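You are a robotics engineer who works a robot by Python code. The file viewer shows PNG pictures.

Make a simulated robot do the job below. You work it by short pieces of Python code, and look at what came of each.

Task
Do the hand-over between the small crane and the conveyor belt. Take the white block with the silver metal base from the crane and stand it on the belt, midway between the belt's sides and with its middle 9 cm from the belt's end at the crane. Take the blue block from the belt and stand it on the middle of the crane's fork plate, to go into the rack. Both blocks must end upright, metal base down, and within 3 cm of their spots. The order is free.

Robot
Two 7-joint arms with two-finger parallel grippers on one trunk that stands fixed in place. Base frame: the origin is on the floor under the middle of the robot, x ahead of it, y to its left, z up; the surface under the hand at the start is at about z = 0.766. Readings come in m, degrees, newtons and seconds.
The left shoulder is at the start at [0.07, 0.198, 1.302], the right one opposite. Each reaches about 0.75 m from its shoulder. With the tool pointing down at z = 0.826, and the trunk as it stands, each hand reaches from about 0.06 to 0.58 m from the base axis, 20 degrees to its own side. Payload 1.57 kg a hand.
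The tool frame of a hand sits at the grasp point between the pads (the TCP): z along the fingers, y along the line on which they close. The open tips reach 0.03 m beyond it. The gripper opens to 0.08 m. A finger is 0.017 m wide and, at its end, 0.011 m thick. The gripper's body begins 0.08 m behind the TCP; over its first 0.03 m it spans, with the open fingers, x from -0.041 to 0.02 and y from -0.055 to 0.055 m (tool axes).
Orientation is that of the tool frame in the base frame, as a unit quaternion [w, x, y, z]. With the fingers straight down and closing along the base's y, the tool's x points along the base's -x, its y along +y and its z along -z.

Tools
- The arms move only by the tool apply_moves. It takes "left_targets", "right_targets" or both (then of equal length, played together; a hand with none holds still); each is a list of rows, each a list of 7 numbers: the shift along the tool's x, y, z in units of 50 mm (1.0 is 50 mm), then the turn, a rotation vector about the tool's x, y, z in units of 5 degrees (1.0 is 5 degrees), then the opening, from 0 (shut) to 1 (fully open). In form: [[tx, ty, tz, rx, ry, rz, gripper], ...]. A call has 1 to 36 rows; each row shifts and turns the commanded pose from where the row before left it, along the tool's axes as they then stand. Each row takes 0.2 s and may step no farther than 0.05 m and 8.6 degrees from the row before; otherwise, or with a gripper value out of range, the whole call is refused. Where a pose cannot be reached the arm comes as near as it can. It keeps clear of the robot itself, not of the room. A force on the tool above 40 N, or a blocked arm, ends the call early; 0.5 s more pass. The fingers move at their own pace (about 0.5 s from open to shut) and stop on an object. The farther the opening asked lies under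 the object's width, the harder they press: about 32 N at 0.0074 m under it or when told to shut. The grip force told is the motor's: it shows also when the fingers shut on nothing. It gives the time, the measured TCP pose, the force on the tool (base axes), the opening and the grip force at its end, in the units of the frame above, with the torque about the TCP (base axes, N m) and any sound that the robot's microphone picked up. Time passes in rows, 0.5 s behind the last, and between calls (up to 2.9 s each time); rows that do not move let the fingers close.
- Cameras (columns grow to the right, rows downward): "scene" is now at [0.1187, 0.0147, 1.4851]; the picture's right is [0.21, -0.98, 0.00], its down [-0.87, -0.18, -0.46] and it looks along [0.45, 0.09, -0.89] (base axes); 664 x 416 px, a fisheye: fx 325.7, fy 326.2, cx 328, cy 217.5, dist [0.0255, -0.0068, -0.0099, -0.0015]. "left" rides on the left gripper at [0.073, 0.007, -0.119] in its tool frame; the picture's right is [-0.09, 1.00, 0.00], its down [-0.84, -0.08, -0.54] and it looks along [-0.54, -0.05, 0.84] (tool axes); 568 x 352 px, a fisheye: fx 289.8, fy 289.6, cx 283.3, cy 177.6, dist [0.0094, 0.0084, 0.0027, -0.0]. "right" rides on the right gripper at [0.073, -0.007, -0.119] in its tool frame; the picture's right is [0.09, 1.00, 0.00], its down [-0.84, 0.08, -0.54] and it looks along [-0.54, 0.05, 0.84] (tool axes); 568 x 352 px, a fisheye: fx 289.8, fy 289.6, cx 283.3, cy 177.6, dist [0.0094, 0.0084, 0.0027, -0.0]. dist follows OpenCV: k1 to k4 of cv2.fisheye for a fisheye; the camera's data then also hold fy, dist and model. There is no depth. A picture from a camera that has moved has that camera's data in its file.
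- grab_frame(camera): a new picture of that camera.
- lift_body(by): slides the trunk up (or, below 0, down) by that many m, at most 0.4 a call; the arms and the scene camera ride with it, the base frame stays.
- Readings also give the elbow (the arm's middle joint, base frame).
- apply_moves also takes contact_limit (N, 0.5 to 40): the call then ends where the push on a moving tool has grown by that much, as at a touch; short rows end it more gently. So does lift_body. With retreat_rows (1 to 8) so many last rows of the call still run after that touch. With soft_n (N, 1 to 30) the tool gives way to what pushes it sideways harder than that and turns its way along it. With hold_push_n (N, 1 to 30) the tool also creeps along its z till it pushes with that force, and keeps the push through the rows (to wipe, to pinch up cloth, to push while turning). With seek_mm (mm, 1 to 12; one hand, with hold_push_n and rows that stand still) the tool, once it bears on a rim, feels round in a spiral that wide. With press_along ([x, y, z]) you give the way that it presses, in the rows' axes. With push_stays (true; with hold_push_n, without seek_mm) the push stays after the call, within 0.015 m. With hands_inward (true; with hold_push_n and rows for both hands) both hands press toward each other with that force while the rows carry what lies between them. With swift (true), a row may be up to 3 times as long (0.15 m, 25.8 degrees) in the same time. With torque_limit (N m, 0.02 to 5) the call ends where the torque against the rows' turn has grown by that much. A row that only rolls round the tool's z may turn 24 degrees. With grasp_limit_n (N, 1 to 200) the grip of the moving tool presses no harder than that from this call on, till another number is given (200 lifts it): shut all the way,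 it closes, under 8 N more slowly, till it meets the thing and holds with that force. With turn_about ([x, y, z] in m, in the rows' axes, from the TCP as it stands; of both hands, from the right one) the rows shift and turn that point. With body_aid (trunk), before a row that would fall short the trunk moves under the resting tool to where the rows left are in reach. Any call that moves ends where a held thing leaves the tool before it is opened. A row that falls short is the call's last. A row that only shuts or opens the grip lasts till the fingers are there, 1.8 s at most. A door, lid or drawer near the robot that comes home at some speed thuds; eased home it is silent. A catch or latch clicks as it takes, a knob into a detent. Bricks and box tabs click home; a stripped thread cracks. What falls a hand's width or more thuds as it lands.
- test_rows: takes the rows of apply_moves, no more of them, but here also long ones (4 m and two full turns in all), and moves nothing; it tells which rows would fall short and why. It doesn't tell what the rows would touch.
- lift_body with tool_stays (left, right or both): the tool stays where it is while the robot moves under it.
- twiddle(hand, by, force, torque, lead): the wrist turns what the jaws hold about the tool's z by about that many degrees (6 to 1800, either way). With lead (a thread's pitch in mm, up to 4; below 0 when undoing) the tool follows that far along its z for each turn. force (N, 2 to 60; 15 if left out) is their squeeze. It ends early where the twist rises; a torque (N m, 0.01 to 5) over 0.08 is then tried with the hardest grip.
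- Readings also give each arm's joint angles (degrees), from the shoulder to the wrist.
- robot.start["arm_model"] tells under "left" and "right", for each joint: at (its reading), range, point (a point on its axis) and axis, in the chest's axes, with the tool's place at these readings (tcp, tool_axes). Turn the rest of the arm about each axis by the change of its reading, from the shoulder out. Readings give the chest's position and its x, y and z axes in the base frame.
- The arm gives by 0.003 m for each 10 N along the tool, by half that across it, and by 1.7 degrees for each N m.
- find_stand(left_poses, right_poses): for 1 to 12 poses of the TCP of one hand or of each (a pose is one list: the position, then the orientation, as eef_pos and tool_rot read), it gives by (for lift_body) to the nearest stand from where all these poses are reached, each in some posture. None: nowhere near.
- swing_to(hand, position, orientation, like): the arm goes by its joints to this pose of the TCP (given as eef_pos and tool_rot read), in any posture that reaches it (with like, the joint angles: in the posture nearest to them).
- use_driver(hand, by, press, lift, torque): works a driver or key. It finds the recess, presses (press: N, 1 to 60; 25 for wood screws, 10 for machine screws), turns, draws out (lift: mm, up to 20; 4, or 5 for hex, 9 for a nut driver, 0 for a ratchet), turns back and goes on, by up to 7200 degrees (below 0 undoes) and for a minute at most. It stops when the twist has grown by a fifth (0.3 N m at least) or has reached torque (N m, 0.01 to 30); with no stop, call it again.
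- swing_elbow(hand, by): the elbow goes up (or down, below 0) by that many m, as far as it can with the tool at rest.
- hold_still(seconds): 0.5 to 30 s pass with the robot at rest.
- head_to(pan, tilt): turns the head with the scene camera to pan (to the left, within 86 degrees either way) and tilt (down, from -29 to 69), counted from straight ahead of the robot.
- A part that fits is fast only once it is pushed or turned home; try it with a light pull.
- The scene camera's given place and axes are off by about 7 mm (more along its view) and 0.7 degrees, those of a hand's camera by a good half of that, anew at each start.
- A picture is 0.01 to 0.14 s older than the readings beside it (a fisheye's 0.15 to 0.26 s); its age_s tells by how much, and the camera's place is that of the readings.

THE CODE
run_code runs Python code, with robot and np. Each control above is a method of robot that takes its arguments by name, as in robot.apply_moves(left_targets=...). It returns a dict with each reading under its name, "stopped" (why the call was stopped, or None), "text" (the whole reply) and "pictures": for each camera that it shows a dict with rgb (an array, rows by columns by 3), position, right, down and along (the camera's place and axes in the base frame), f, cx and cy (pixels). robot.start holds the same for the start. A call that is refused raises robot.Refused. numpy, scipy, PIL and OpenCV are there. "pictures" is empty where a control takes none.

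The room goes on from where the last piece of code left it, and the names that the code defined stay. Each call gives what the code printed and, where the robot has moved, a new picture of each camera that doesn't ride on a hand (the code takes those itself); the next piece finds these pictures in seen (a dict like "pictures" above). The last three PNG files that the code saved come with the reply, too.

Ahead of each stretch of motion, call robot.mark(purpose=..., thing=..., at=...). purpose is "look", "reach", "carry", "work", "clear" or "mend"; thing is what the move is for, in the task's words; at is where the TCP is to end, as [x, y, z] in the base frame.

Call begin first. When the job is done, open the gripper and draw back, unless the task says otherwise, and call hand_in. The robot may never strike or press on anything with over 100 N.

Request:
begin()

```text
The code runs in /workdir/runs/start0.
clock: 0.0
left_eef_pos: [0.3214, 0.4236, 1.2465]
left_tool_rot: [-0.001, 0.0, 1.0, 0.0]
left_ft_force: [-0.2, 0.3, -0.4]
left_torque: [0.0, -0.01, -0.01]
left_grip_width: 0.0801
left_grasp_force: 0.0
left_joint angles: [49.6, 106.9, -24.2, 117.6, 112.9, -107.6, 20.7]
left_elbow: [0.0375, 0.4373, 1.3613]
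right_eef_pos: [0.4011, -0.2058, 1.2381]
right_tool_rot: [0.0, 0.002, 1.0, 0.0]
right_ft_force: [0.1, 0.0, 0.6]
right_torque: [-0.03, 0.0, -0.01]
right_grip_width: 0.0799
right_grasp_force: 0.0
right_joint angles: [95.9, 58.3, -69.7, 97.0, -83.4, 114.6, -139.3]
right_elbow: [0.2188, -0.3971, 1.3261]
trunk travel left (down, up): [-0.875, 0.065]
chest position: [0.0025, 0.0003, 1.3015]
chest axes: [[1.0, 0.0, -0.0019], [0.0, 1.0, -0.0005], [0.0019, 0.0005, 1.0]]
head pan, tilt: [11.9, 62.6]
at 0 s; pictures: scene
```

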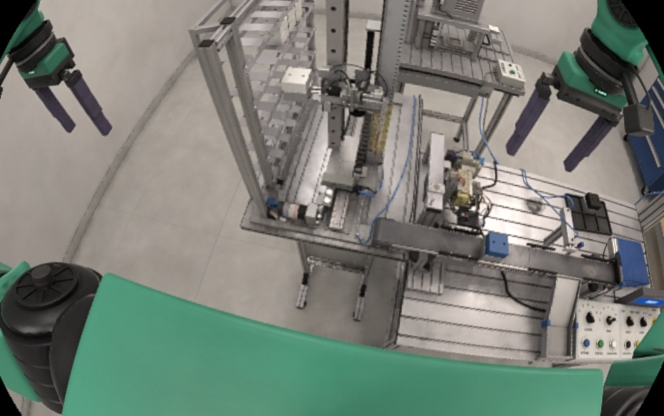

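```python
from PIL import Image
import cv2, json
print({k:(v if k not in('pictures','text','arm_model') else '...') for k,v in robot.start.items()})
print(robot.start['arm_model'])
P={}
for c in ['scene','left','right']:
    r=robot.grab_frame(camera=c)
    p=r['pictures'][c]; P[c]=p
    print(c,{k:v for k,v in p.items() if k!='rgb'})
def up(p,name,box=None,s=2):
    im=Image.fromarray(p['rgb'])
    if box: im=im.crop(box)
    im=im.resize((int(im.width*s),int(im.height*s)),Image.BICUBIC); im.save(name)
up(P['scene'],'a.png',(180,0,664,380),3)
up(P['left'],'b.png');up(P['right'],'c.png')
```

```text
{'stopped': None, 'text': '...', 'clock': 0.0, 'left_eef_pos': [0.3214, 0.4236, 1.2465], 'left_tool_rot': [-0.001, 0.0, 1.0, 0.0], 'left_ft_force': [-0.2, 0.3, -0.4], 'left_torque': [0.0, -0.01, -0.01], 'left_grip_width': 0.0801, 'left_grasp_force': 0.0, 'left_joint angles': [49.6, 106.9, -24.2, 117.6, 112.9, -107.6, 20.7], 'left_elbow': [0.0375, 0.4373, 1.3613], 'right_eef_pos': [0.4011, -0.2058, 1.2381], 'right_tool_rot': [0.0, 0.002, 1.0, 0.0], 'right_ft_force': [0.1, 0.0, 0.6], 'right_torque': [-0.03, 0.0, -0.01], 'right_grip_width': 0.0799, 'right_grasp_force': 0.0, 'right_joint angles': [95.9, 58.3, -69.7, 97.0, -83.4, 114.6, -139.3], 'right_elbow': [0.2188, -0.3971, 1.3261], 'trunk travel left (down, up)': [-0.875, 0.065], 'chest position': [0.0025, 0.0003, 1.3015], 'chest axes': [[1.0, 0.0, -0.0019], [0.0, 1.0, -0.0005], [0.0019, 0.0005, 1.0]], 'head pan, tilt': [11.9, 62.6], 'pictures': '...', 'arm_model': '...'}
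{'left': {'at': [49.62, 106.87, -24.19, 117.56, 112.89, -107.65, 20.74], 'range': [[-66.0, 170.0], [-23.0, 147.0], [-147.0, 147.0], [2.0, 144.0], [-164.0, 164.0], [-115.0, 115.0], [-172.0, 172.0]], 'point': [[0.0676, 0.1329, 0.0005], [0.0676, 0.1977, 0.0005], [0.051, 0.2694, 0.0146], [0.037, 0.4401, 0.0598], [0.1242, 0.4344, 0.098], [0.3172, 0.4226, 0.1573], [0.3173, 0.4226, 0.1023]], 'axis': [[0.0, -1.0, -0.0005], [0.6464, -0.0004, 0.763], [0.2214, -0.9569, -0.188], [0.4012, 0.2651, -0.8768], [-0.8904, 0.3375, -0.3054], [-0.3541, -0.9352, -0.0011], [-0.0026, -0.0002, 1.0]], 'slides': [False, False, False, False, False, False, False], 'tcp': [0.3177, 0.4227, -0.0527], 'tool_axes': [[-1.0, -0.0001, -0.0026], [-0.0001, 1.0, 0.0002], [0.0026, 0.0002, -1.0]]}, 'right': {'at': [95.9, 58.35, -69.69, 96.98, -83.38, 114.61, -139.3], 'range': [[-66.0, 170.0], [-23.0, 147.0], [-147.0, 147.0], [2.0, 144.0], [-164.0, 164.0], [-115.0, 115.0], [-172.0, 172.0]], 'point': [[0.0676, -0.1342, 0.0004], [0.0676, -0.199, 0.0003], [0.1067, -0.2628, 0.0044], [0.219, -0.398, 0.0259], [0.2988, -0.3658, 0.0671], [0.3949, -0.2075, 0.1483], [0.3951, -0.2075, 0.0933]], 'axis': [[0.0, -1.0, -0.0005], [0.1047, 0.0005, -0.9945], [0.5219, -0.8513, 0.0545], [-0.392, -0.1826, 0.9016], [0.6885, 0.5917, 0.4192], [-0.6512, 0.7589, -0.0016], [0.0033, 0.0007, -1.0]], 'slides': [False, False, False, False, False, False, False], 'tcp': [0.3956, -0.2074, -0.0617], 'tool_axes': [[-1.0, 0.0011, -0.0033], [0.0011, 1.0, 0.0007], [0.0033, 0.0007, -1.0]]}}
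scene {'position': array([0.1187, 0.0147, 1.4851]), 'right': array([ 2.068e-01, -9.784e-01,  1.000e-04]), 'down': array([-0.8694, -0.1838, -0.4587]), 'along': array([ 0.4488,  0.0948, -0.8886]), 'f': 325.7, 'cx': 328.0, 'cy': 217.5, 'fy': 326.2, 'dist': array([ 0.0255, -0.0068, -0.0099, -0.0015]), 'model': 'fisheye', 'age_s': 0.188}
left {'position': array([0.2496, 0.4311, 1.3651]), 'right': array([9.220e-02, 9.958e-01, 3.000e-04]), 'down': array([ 0.8374, -0.0777,  0.5409]), 'along': array([ 0.5387, -0.0496, -0.841 ]), 'f': 289.8, 'cx': 283.3, 'cy': 177.6, 'fy': 289.6, 'dist': array([ 0.0094,  0.0084,  0.0027, -0.    ]), 'model': 'fisheye', 'age_s': 0.237}
right {'position': array([ 0.3269, -0.2137,  1.3573]), 'right': array([-0.0903,  0.996 ,  0.0013]), 'down': array([0.8373, 0.0752, 0.5415]), 'along': array([ 0.5393,  0.05  , -0.8406]), 'f': 289.8, 'cx': 283.3, 'cy': 177.6, 'fy': 289.6, 'dist': array([ 0.0094,  0.0084,  0.0027, -0.    ]), 'model': 'fisheye', 'age_s': 0.166}
at 0 s; pictures: a.png, b.png, c.png
```

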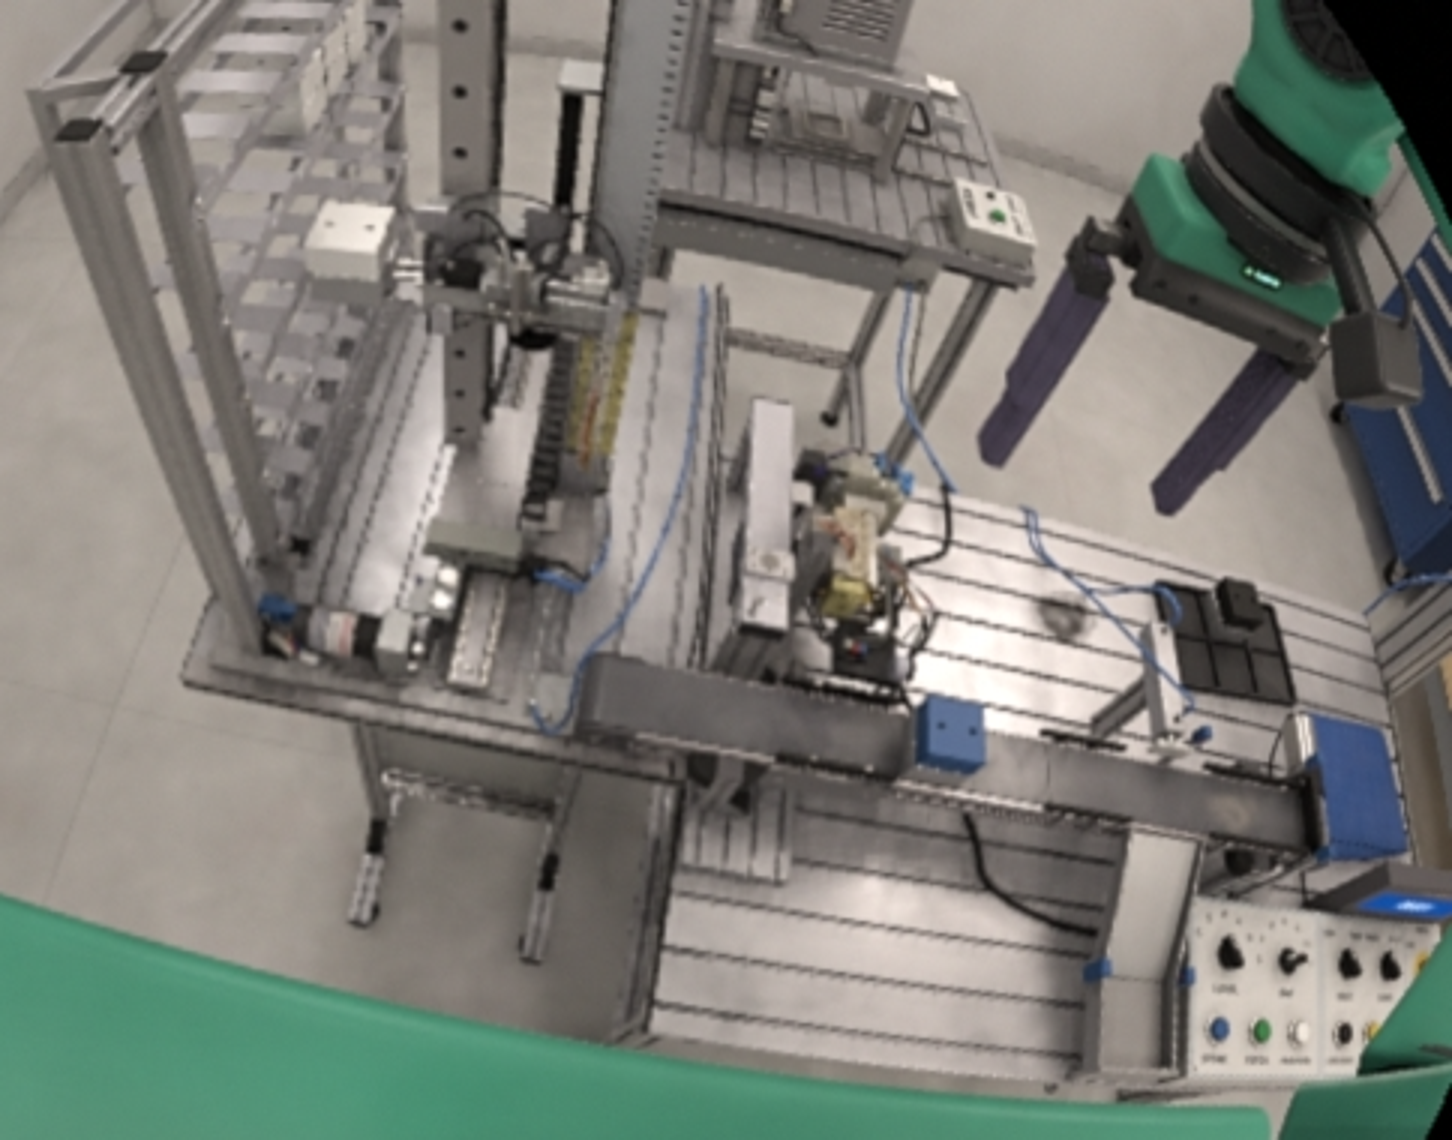

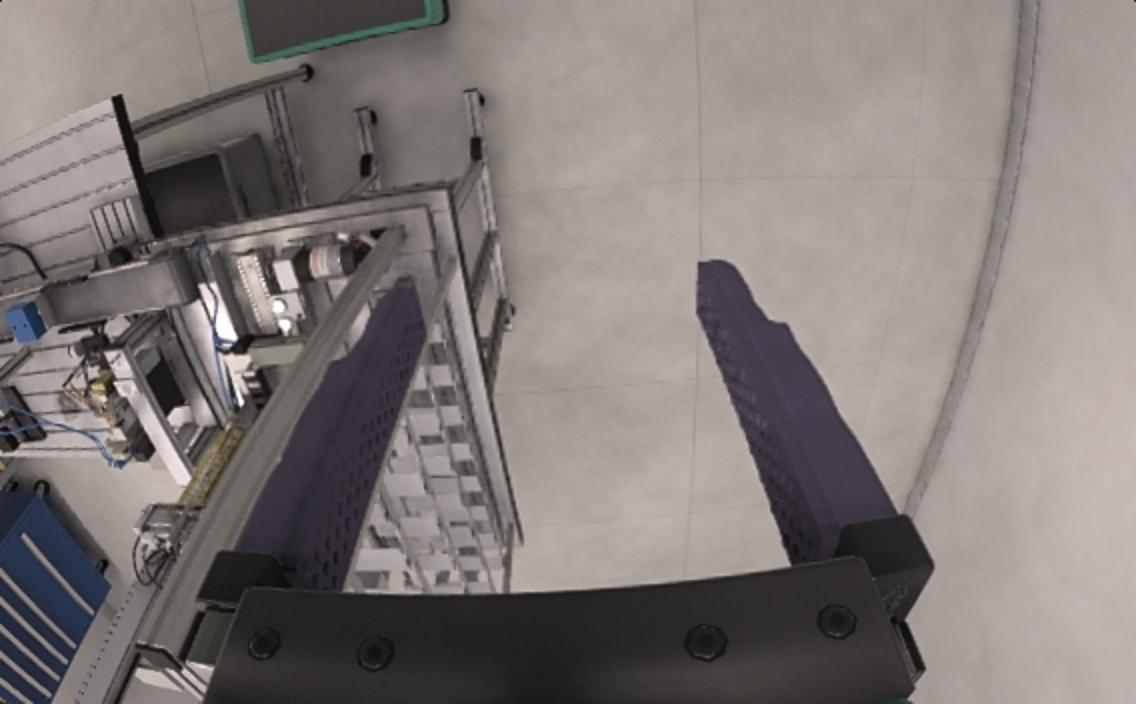

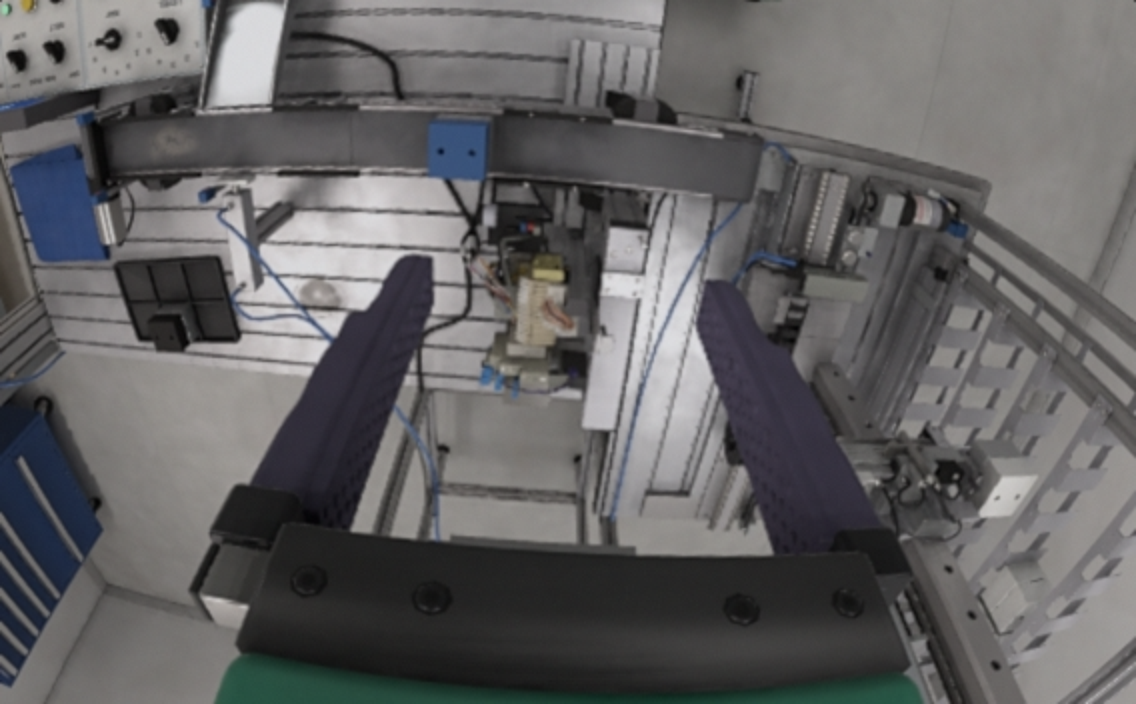

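```python
def ray(p,u,v):
    K=np.array([[p['f'],0,p['cx']],[0,p.get('fy',p['f']),p['cy']],[0,0,1.]])
    x=(u-p['cx'])/p['f']; y=(v-p['cy'])/p['fy']
    td=np.hypot(x,y); th=td; k=p['dist']
    for _ in range(20):
        th=td/(1+k[0]*th**2+k[1]*th**4+k[2]*th**6+k[3]*th**8)
    s=np.sin(th)/td if td>0 else 1
    d=p['right']*x*s+p['down']*y*s+p['along']*np.cos(th)
    return d/np.linalg.norm(d)
def proj(p,X):
    d=np.asarray(X,float)-p['position']
    x,y,z=d@p['right'],d@p['down'],d@p['along']
    r=np.hypot(x,y); th=np.arctan2(r,z); k=p['dist']
    td=th*(1+k[0]*th**2+k[1]*th**4+k[2]*th**6+k[3]*th**8)
    return np.array([p['cx']+p['f']*td*x/r,p['cy']+p['fy']*td*y/r])
def tri(*obs):
    A=np.zeros((3,3));b=np.zeros(3)
    for p,u,v in obs:
        d=ray(p,u,v);M=np.eye(3)-np.outer(d,d);A+=M;b+=M@p['position']
    X=np.linalg.solve(A,b)
    return X,[np.round(proj(p,X)-[u,v],1) for p,u,v in obs]
def onz(p,u,v,z):
    d=ray(p,u,v);return p['position']+d*(z-p['position'][2])/d[2]
from PIL import ImageDraw
def crop(p,name,box,s=8,grid=10,pts=()):
    im=Image.fromarray(p['rgb']).crop(box); im=im.resize((im.width*s,im.height*s),Image.BICUBIC)
    d=ImageDraw.Draw(im)
    if grid:
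        for u in range(-(-box[0]//grid)*grid,box[2],grid):
            X=(u-box[0]+.5)*s; d.line([X,0,X,8],fill='red'); d.text((X+2,8),str(u),fill='yellow')
            for v in range(-(-box[1]//grid)*grid,box[3],grid):
                Y=(v-box[1]+.5)*s; d.ellipse([X-1,Y-1,X+1,Y+1],fill='red')
        for v in range(-(-box[1]//grid)*grid,box[3],grid):
            Y=(v-box[1]+.5)*s; d.line([0,Y,8,Y],fill='red'); d.text((10,Y-4),str(v),fill='yellow')
    for q in pts:
        X=(q[0]-box[0]+.5)*s;Y=(q[1]-box[1]+.5)*s; d.ellipse([X-3,Y-3,X+3,Y+3],outline='lime')
    im.save(name)
crop(P['scene'],'a.png',(260,40,400,140),9)
crop(P['right'],'b.png',(410,180,550,310),9)
crop(P['scene'],'c.png',(360,195,530,285),8)
```

```text
at 0 s; pictures: a.png, b.png, c.png
```

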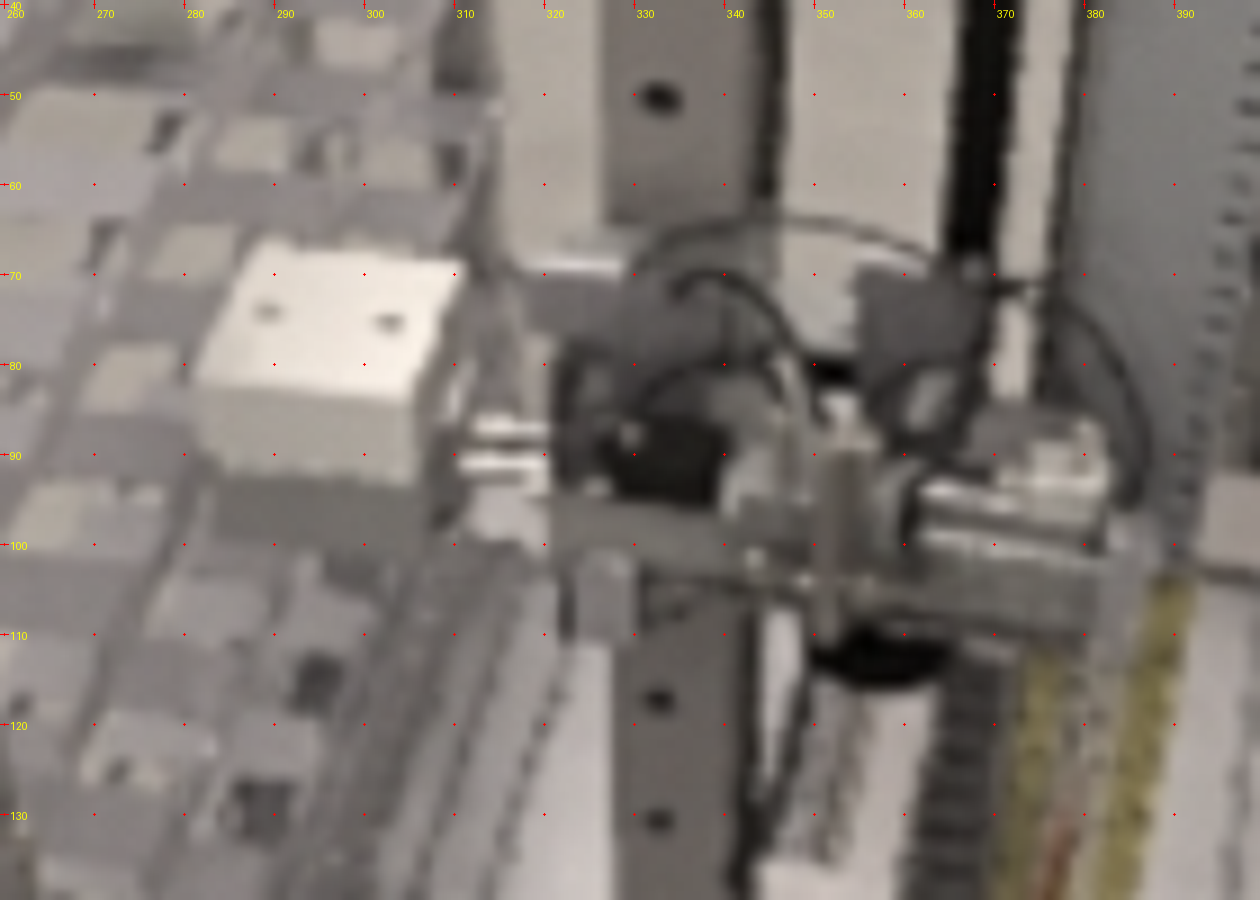

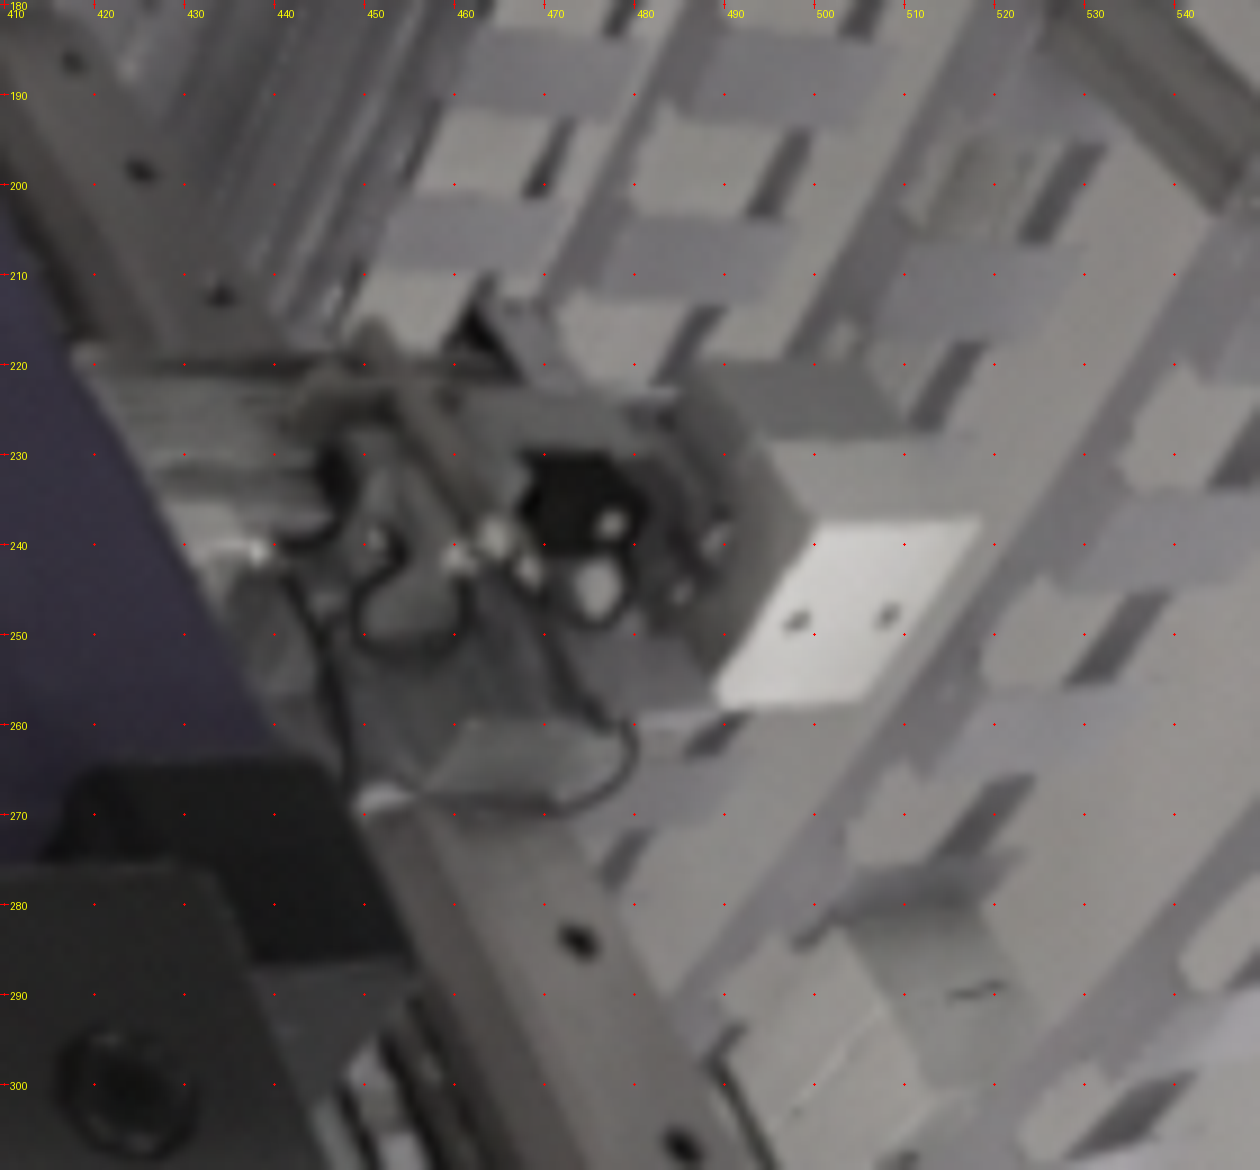

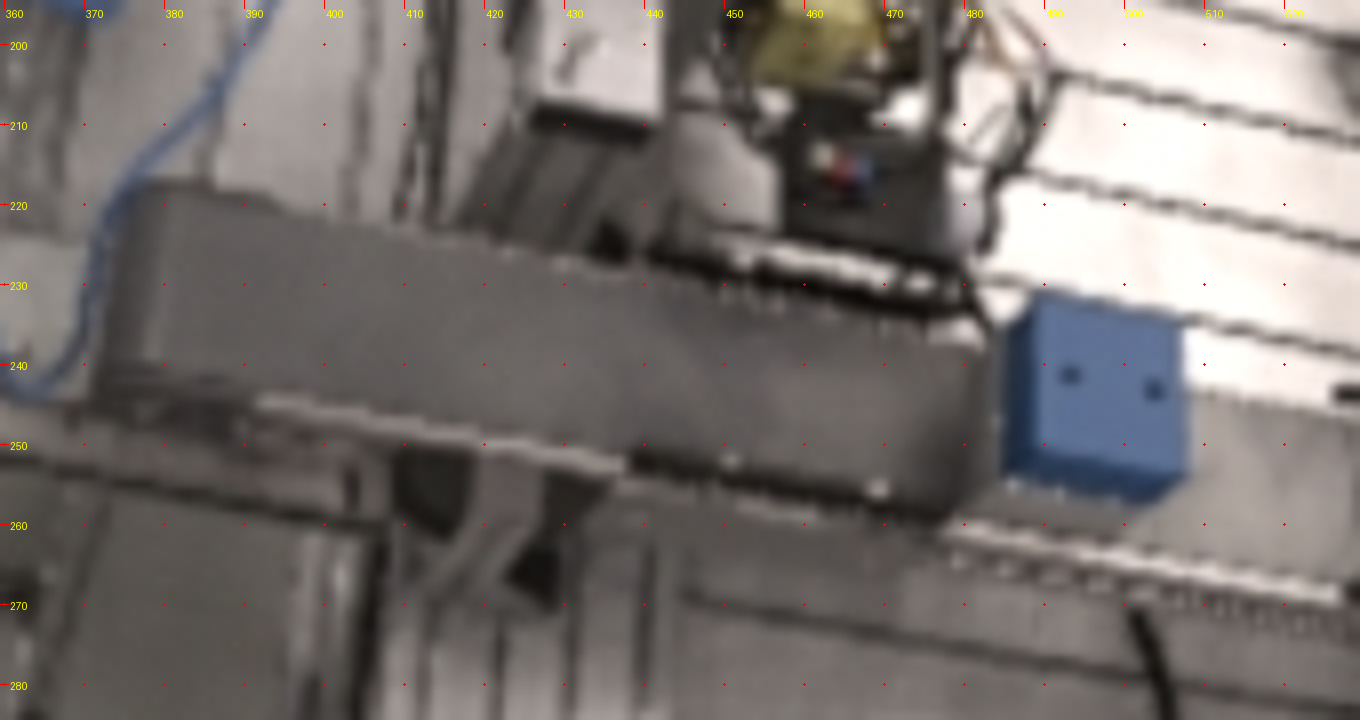

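```python
crop(P['right'],'a.png',(200,35,400,120),7)
crop(P['left'],'b.png',(0,105,130,190),9)
S,R,L=P['scene'],P['right'],P['left']
np.set_printoptions(precision=4,suppress=True)
for n,o in dict(h1=[(S,289.3,74.2),(R,508.3,247.9)],h2=[(S,302.8,75.3),(R,498,248.6)],
  nl=[(S,281,82),(R,518.5,237)],nr=[(S,305,83.7),(R,500.5,237.6)],fr=[(S,311,68.7),(R,488.5,258)],fl=[(S,288,66.7),(R,505.5,257.3)],
  bnl=[(S,283,99),(R,504,219.7)],bnr=[(S,306,101),(R,486,220)]).items():
    print(n,*tri(*o))
```

```text
h1 [0.5955 0.1898 1.1009] [array([ 0. , -0.9]), array([-0.1, -0.9])]
h2 [0.596  0.1635 1.101 ] [array([ 0. , -0.8]), array([-0.1, -0.8])]
nl [0.5714 0.1988 1.1001] [array([-0., -1.]), array([-0.2, -1.1])]
nr [0.5724 0.1532 1.1002] [array([-0. , -0.5]), array([-0.1, -0.6])]
fr [0.6154 0.1525 1.1035] [array([ 0. , -0.6]), array([-0.1, -0.6])]
fl [0.6178 0.1989 1.1018] [array([ 0. , -0.9]), array([-0.1, -1. ])]
bnl [0.5754 0.2013 1.0518] [array([-0. , -0.4]), array([-0.1, -0.4])]
bnr [0.5767 0.155  1.0521] [array([-0. , -0.3]), array([-0. , -0.3])]
at 0 s; pictures: a.png, b.png
```

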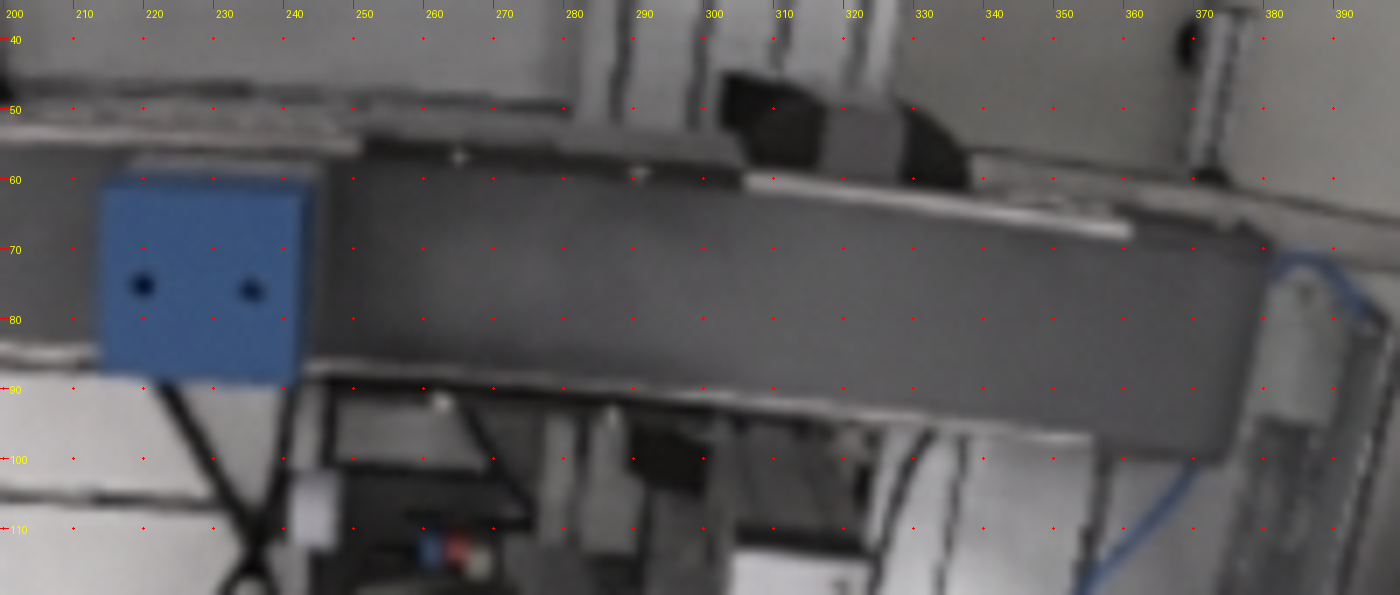

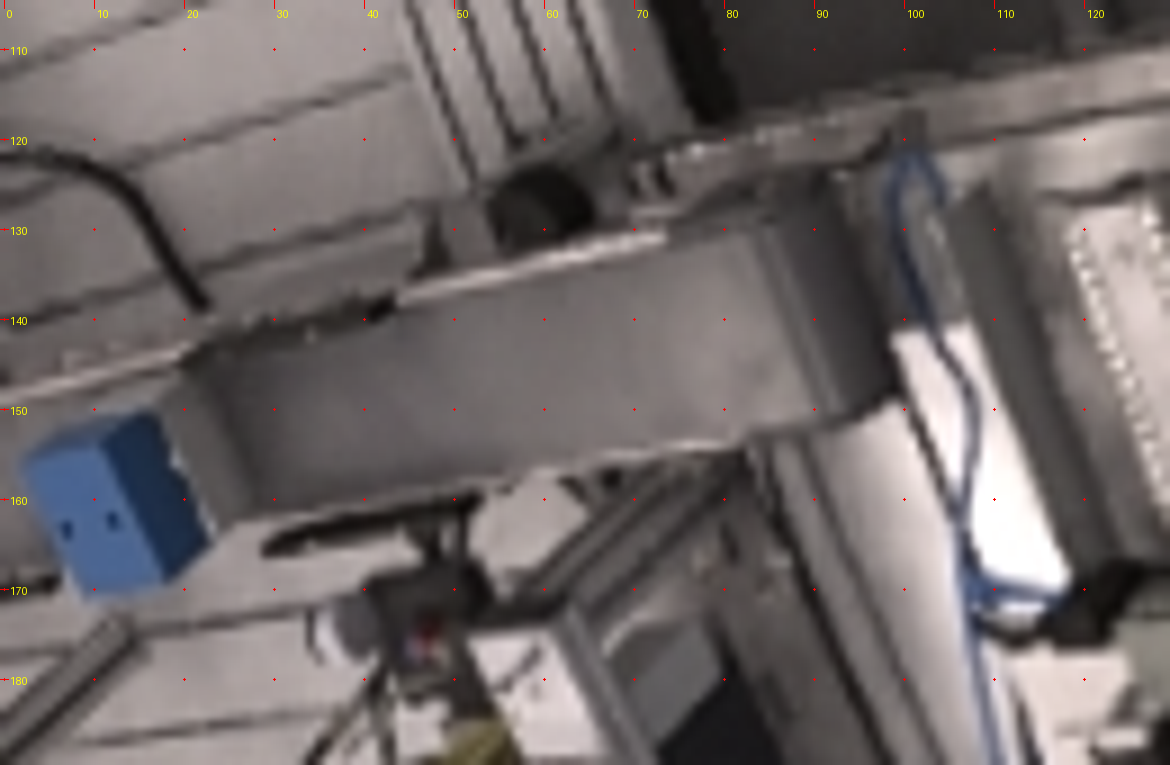

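```python
for n,o in dict(bh1=[(S,493.3,241.3),(R,235.4,76.1),(L,12.1,162.4)],bh2=[(S,503.7,243.2),(R,220,75.3),(L,7,163.3)],
 bh1sr=[(S,493.3,241.3),(R,235.4,76.1)],bh2sr=[(S,503.7,243.2),(R,220,75.3)],
 railend=[(S,391.5,244.3),(R,361,67.5),(L,73.5,131)],
 railstart=[(S,437.5,252.8),(R,306,60.3),(L,43.5,137.8)],
 screw1=[(S,450.7,252),(R,291,59)],screw2=[(S,469.3,255.4),(R,265.3,57)],
 ).items():
    print(n,*tri(*o))
```

```text
bh1 [ 0.4339 -0.2788  0.9017] [array([ 1.1, -1.3]), array([ 0.6, -0.5]), array([ 0.3, -0.9])]
bh2 [ 0.4336 -0.3039  0.9023] [array([ 0.9, -1.2]), array([ 0.5, -0.5]), array([ 0.3, -0.8])]
bh1sr [ 0.4373 -0.2819  0.8895] [array([-0.1, -0.2]), array([-0.2, -0.2])]
bh2sr [ 0.4368 -0.3073  0.8908] [array([-0.1, -0.2]), array([-0.2, -0.2])]
railend [ 0.4079 -0.0657  0.8481] [array([ 1.1, -0.9]), array([ 0.6, -0.4]), array([ 0.4, -0.7])]
railstart [ 0.4052 -0.1664  0.8571] [array([ 1. , -1.5]), array([ 0.4, -1.2]), array([ 0.5, -0.6])]
screw1 [ 0.407  -0.1928  0.8612] [array([-0. , -0.1]), array([-0., -0.])]
screw2 [ 0.407  -0.2364  0.8616] [array([-0.1, -0.1]), array([-0.1, -0.1])]
at 0 s; pictures: none, as the robot has not moved
```

```python
crop(S,'a.png',(180,0,420,240),5,20)
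crop(R,'b.png',(380,70,568,352),5,20)
crop(L,'c.png',(50,90,290,352),5,20)
for n,o in dict(m1=[(S,332.8,50.3),(R,473.7,284)],m2=[(S,332.8,117.3),(R,434,212.3)],m3=[(S,332.8,130.7),(R,425,198.5)],
 knob=[(S,329.5,87.7),(R,477.5,237.6)],
 ).items():
    print(n,*tri(*o))
```

```text
m1 [0.6392 0.1155 1.1357] [array([ 0.1, -0.7]), array([-0. , -0.8])]
m2 [0.636  0.1131 0.9581] [array([-0. , -0.6]), array([-0.1, -0.7])]
m3 [0.6372 0.1128 0.9113] [array([-0.1, -0.4]), array([-0.1, -0.4])]
knob [0.578  0.109  1.0931] [array([-0. , -0.5]), array([-0.1, -0.6])]
at 0 s; pictures: a.png, b.png, c.png
```

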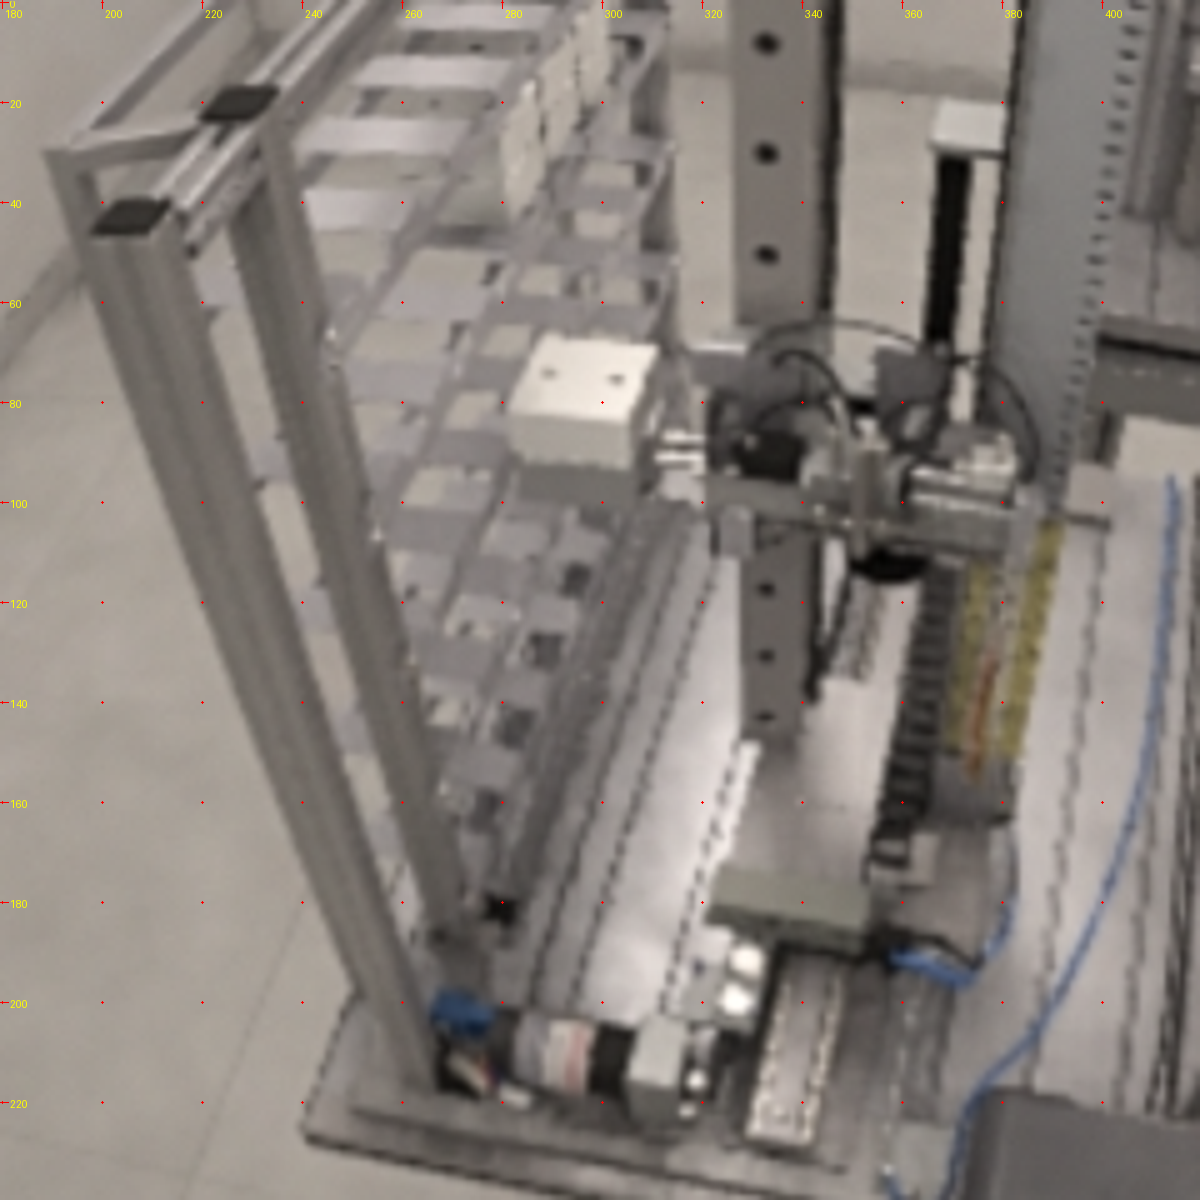

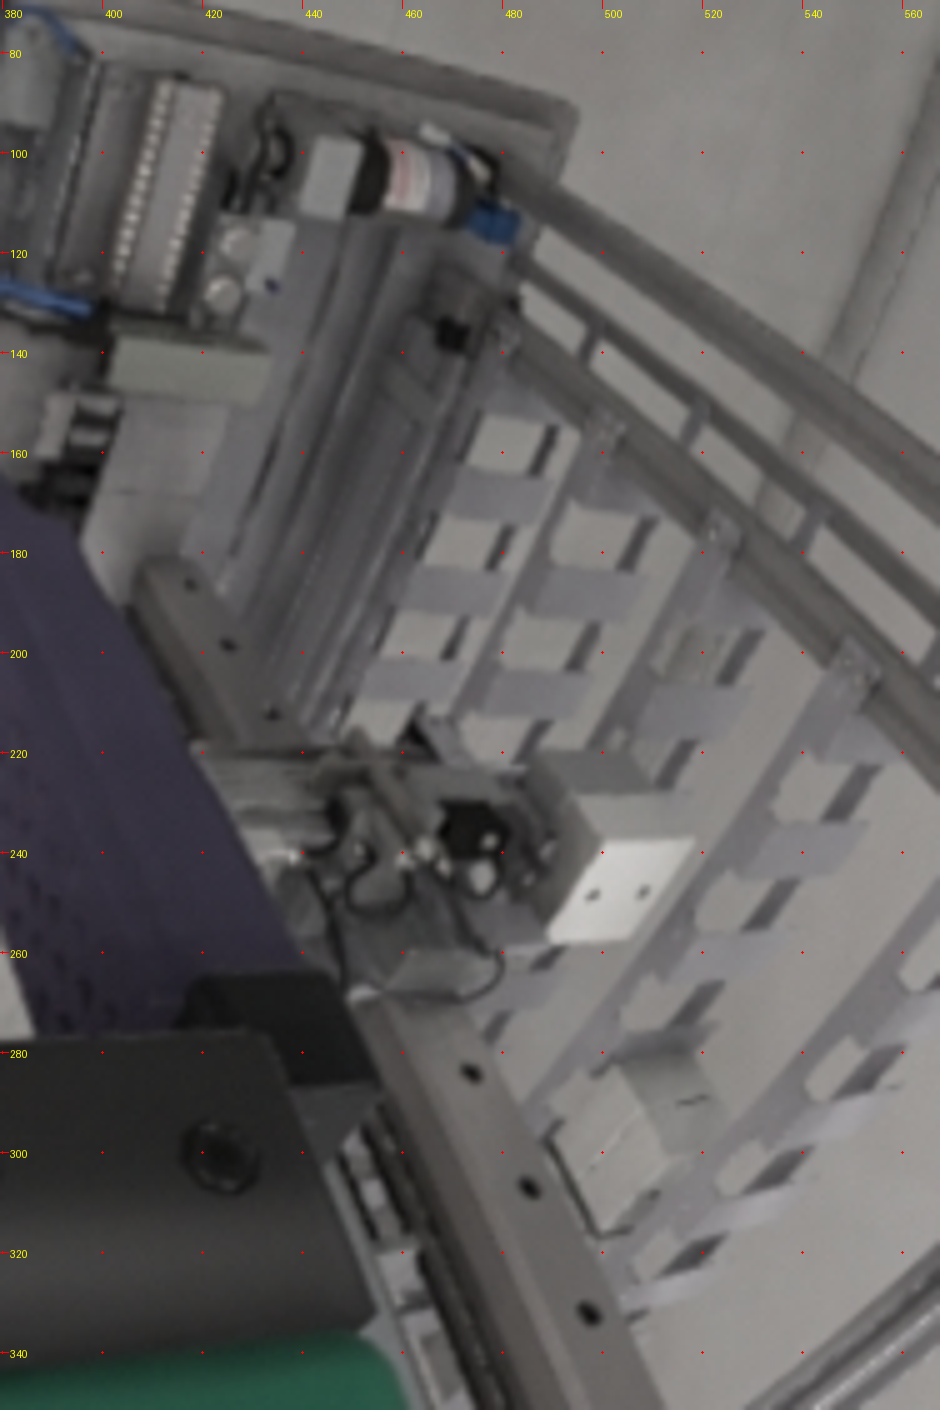

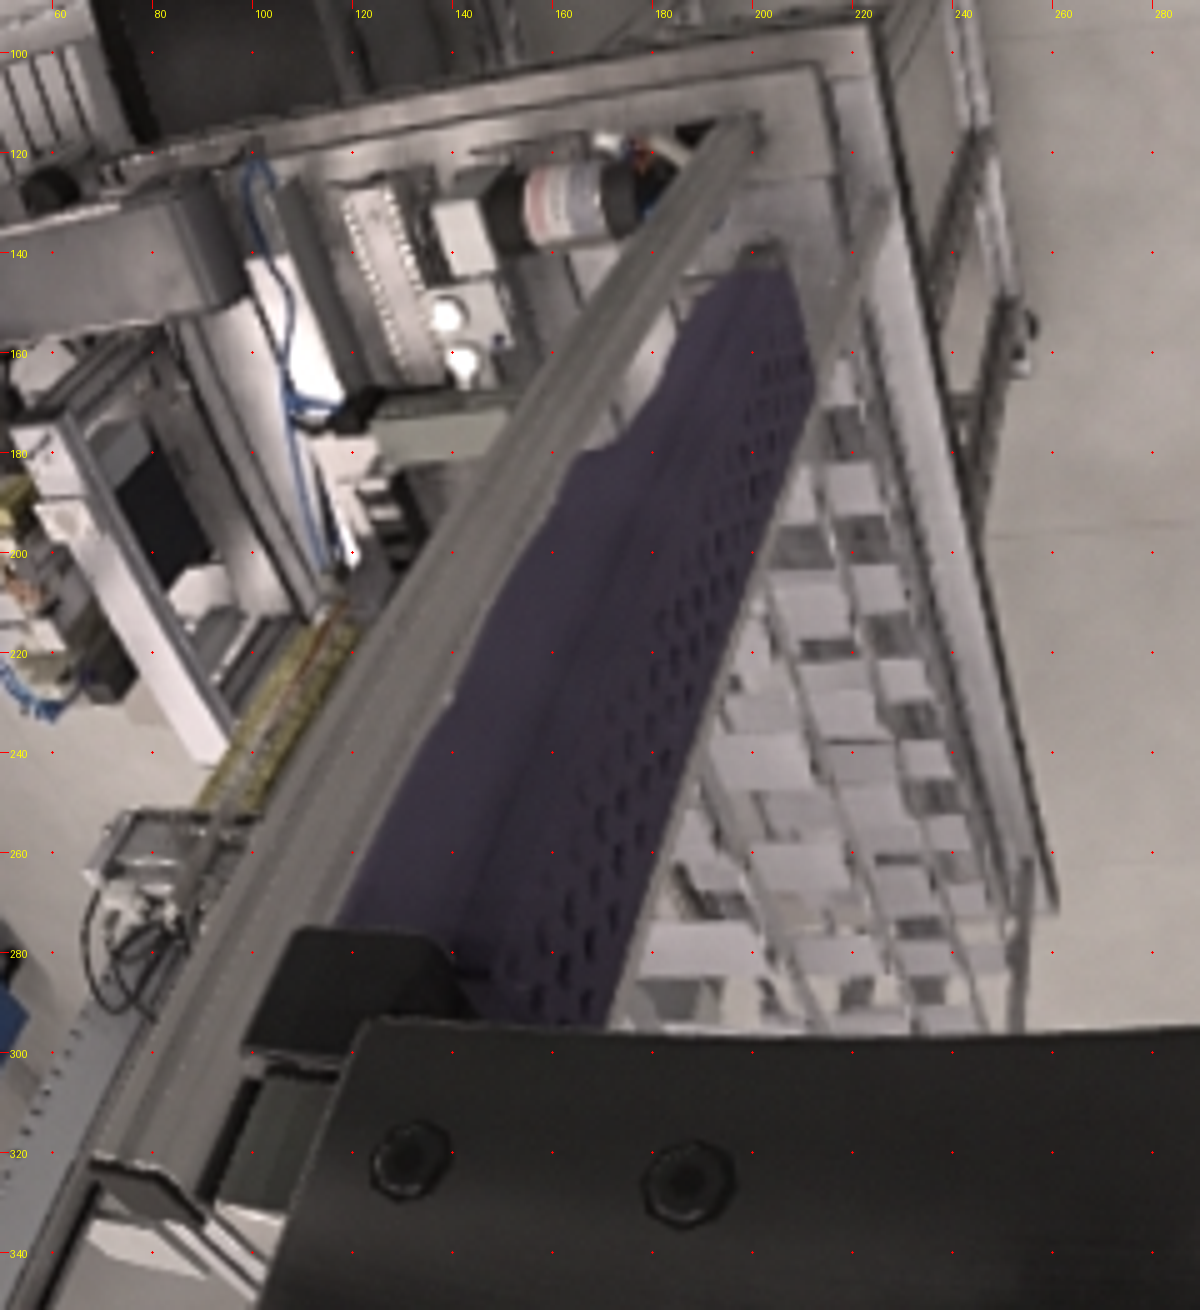

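```python
for n,o in dict(cap=[(S,205.5,43),(L,78,326.5)],capnr=[(S,209,46),(L,68,322)],
 base=[(S,265,215),(L,196,114)],
 blk=[(S,279.5,181),(R,469.5,136)],blu=[(S,272,202),(R,478.5,114)],
 tablecorner=[(S,240,226),(R,494,91),(L,223,95)],
 br3=[(S,246,66),(R,550,202)],br2=[(S,255,107),(R,523,175)],br1=[(S,262,132),(R,500,155)],
 stored=[(S,280,26),(R,503,281)],
 ).items():
    print(n,*tri(*o))
for z in (1.25,1.3,1.35): print(z,onz(S,205.5,43,z),onz(S,227,20.5,z),onz(S,194,30,z))
for uv in [(378,218),(374,243),(372,244),(376,218),(391,222)]: print(uv,onz(S,*uv,0.85))
for uv in [(381,70),(375,100),(356,98),(361,68),(306,61),(306,92),(215,56),(215,84)]: print(uv,onz(R,*uv,0.85))
```

```text
cap [0.4363 0.2385 1.2757] [array([-0.2, -2.9]), array([-0.1, -4.3])]
capnr [0.4305 0.2304 1.2756] [array([-0.2, -3.4]), array([-0.1, -4.9])]
base [0.4321 0.2331 0.8136] [array([-0.2,  0.5]), array([-0.1,  0.7])]
blk [0.5081 0.2131 0.8516] [array([0.1, 0.5]), array([0.2, 0.5])]
blu [0.453  0.2158 0.8502] [array([-0.1, -0.5]), array([-0.1, -0.5])]
tablecorner [0.4039 0.2924 0.7904] [array([ 0.2, -0.4]), array([ 0.1, -0.2]), array([ 0.1, -0.2])]
br3 [0.5137 0.2311 1.1333] [array([ 4.7, 19.5]), array([ 8.5, 19.9])]
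br2 [0.5119 0.2306 1.0474] [array([ 3.7, 14. ]), array([ 6. , 14.4])]
br1 [0.5124 0.2273 0.9767] [array([ 4.1, 13. ]), array([ 6.1, 13.3])]
stored [0.6858 0.2334 1.1291] [array([0.4, 9.1]), array([2.1, 9.7])]
1.25 [0.4678 0.2617 1.25  ] [0.5316 0.2571 1.25  ] [0.5047 0.3014 1.25  ]
1.3 [0.3935 0.2092 1.3   ] [0.4438 0.2056 1.3   ] [0.4226 0.2404 1.3   ]
1.35 [0.3193 0.1566 1.35  ] [0.356 0.154 1.35 ] [0.3405 0.1795 1.35  ]
(378, 218) [ 0.4611 -0.0259  0.85  ]
(374, 243) [ 0.4001 -0.0258  0.85  ]
(372, 244) [ 0.397  -0.0219  0.85  ]
(376, 218) [ 0.4602 -0.0215  0.85  ]
(391, 222) [ 0.4573 -0.0557  0.85  ]
(381, 70) [ 0.407  -0.0291  0.85  ]
(375, 100) [ 0.4654 -0.0287  0.85  ]
(356, 98) [ 0.4667 -0.066   0.85  ]
(361, 68) [ 0.4094 -0.0671  0.85  ]
(306, 61) [ 0.4099 -0.1661  0.85  ]
(306, 92) [ 0.4665 -0.1594  0.85  ]
(215, 56) [ 0.4118 -0.3248  0.85  ]
(215, 84) [ 0.4636 -0.3241  0.85  ]
at 0 s; pictures: none, as the robot has not moved
```

```python
def overlay(p,name,box,s,lines):
    im=Image.fromarray(p['rgb']).crop(box); im=im.resize((im.width*s,im.height*s),Image.BICUBIC)
    d=ImageDraw.Draw(im)
    for ln in lines:
        a,b,c=np.array(ln[0]),np.array(ln[1]),ln[2]
        q=[(proj(p,a+(b-a)*t)-box[:2]+.5)*s for t in np.linspace(0,1,25)]
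        d.line([tuple(x) for x in q],fill=c,width=1)
    im.save(name)
def boxl(x0,x1,y0,y1,z0,z1,c):
    o=[]
    for y in(y0,y1):
        for z in(z0,z1): o.append(((x0,y,z),(x1,y,z),c))
    for x in(x0,x1):
        for z in(z0,z1): o.append(((x,y0,z),(x,y1,z),c))
        for y in(y0,y1): o.append(((x,y,z0),(x,y,z1),c))
    return o
lines=boxl(0.425,0.445,0.228,0.248,0.8,1.276,'red')+boxl(0.485,0.505,0.228,0.248,0.8,1.276,'lime')+boxl(0.572,0.618,0.153,0.199,1.052,1.101,'cyan')
overlay(S,'a.png',(180,0,420,240),5,lines)
overlay(R,'b.png',(380,70,568,352),5,lines)
crop(S,'c.png',(490,0,664,190),6,20)
```

```text
at 0 s; pictures: a.png, b.png, c.png
```

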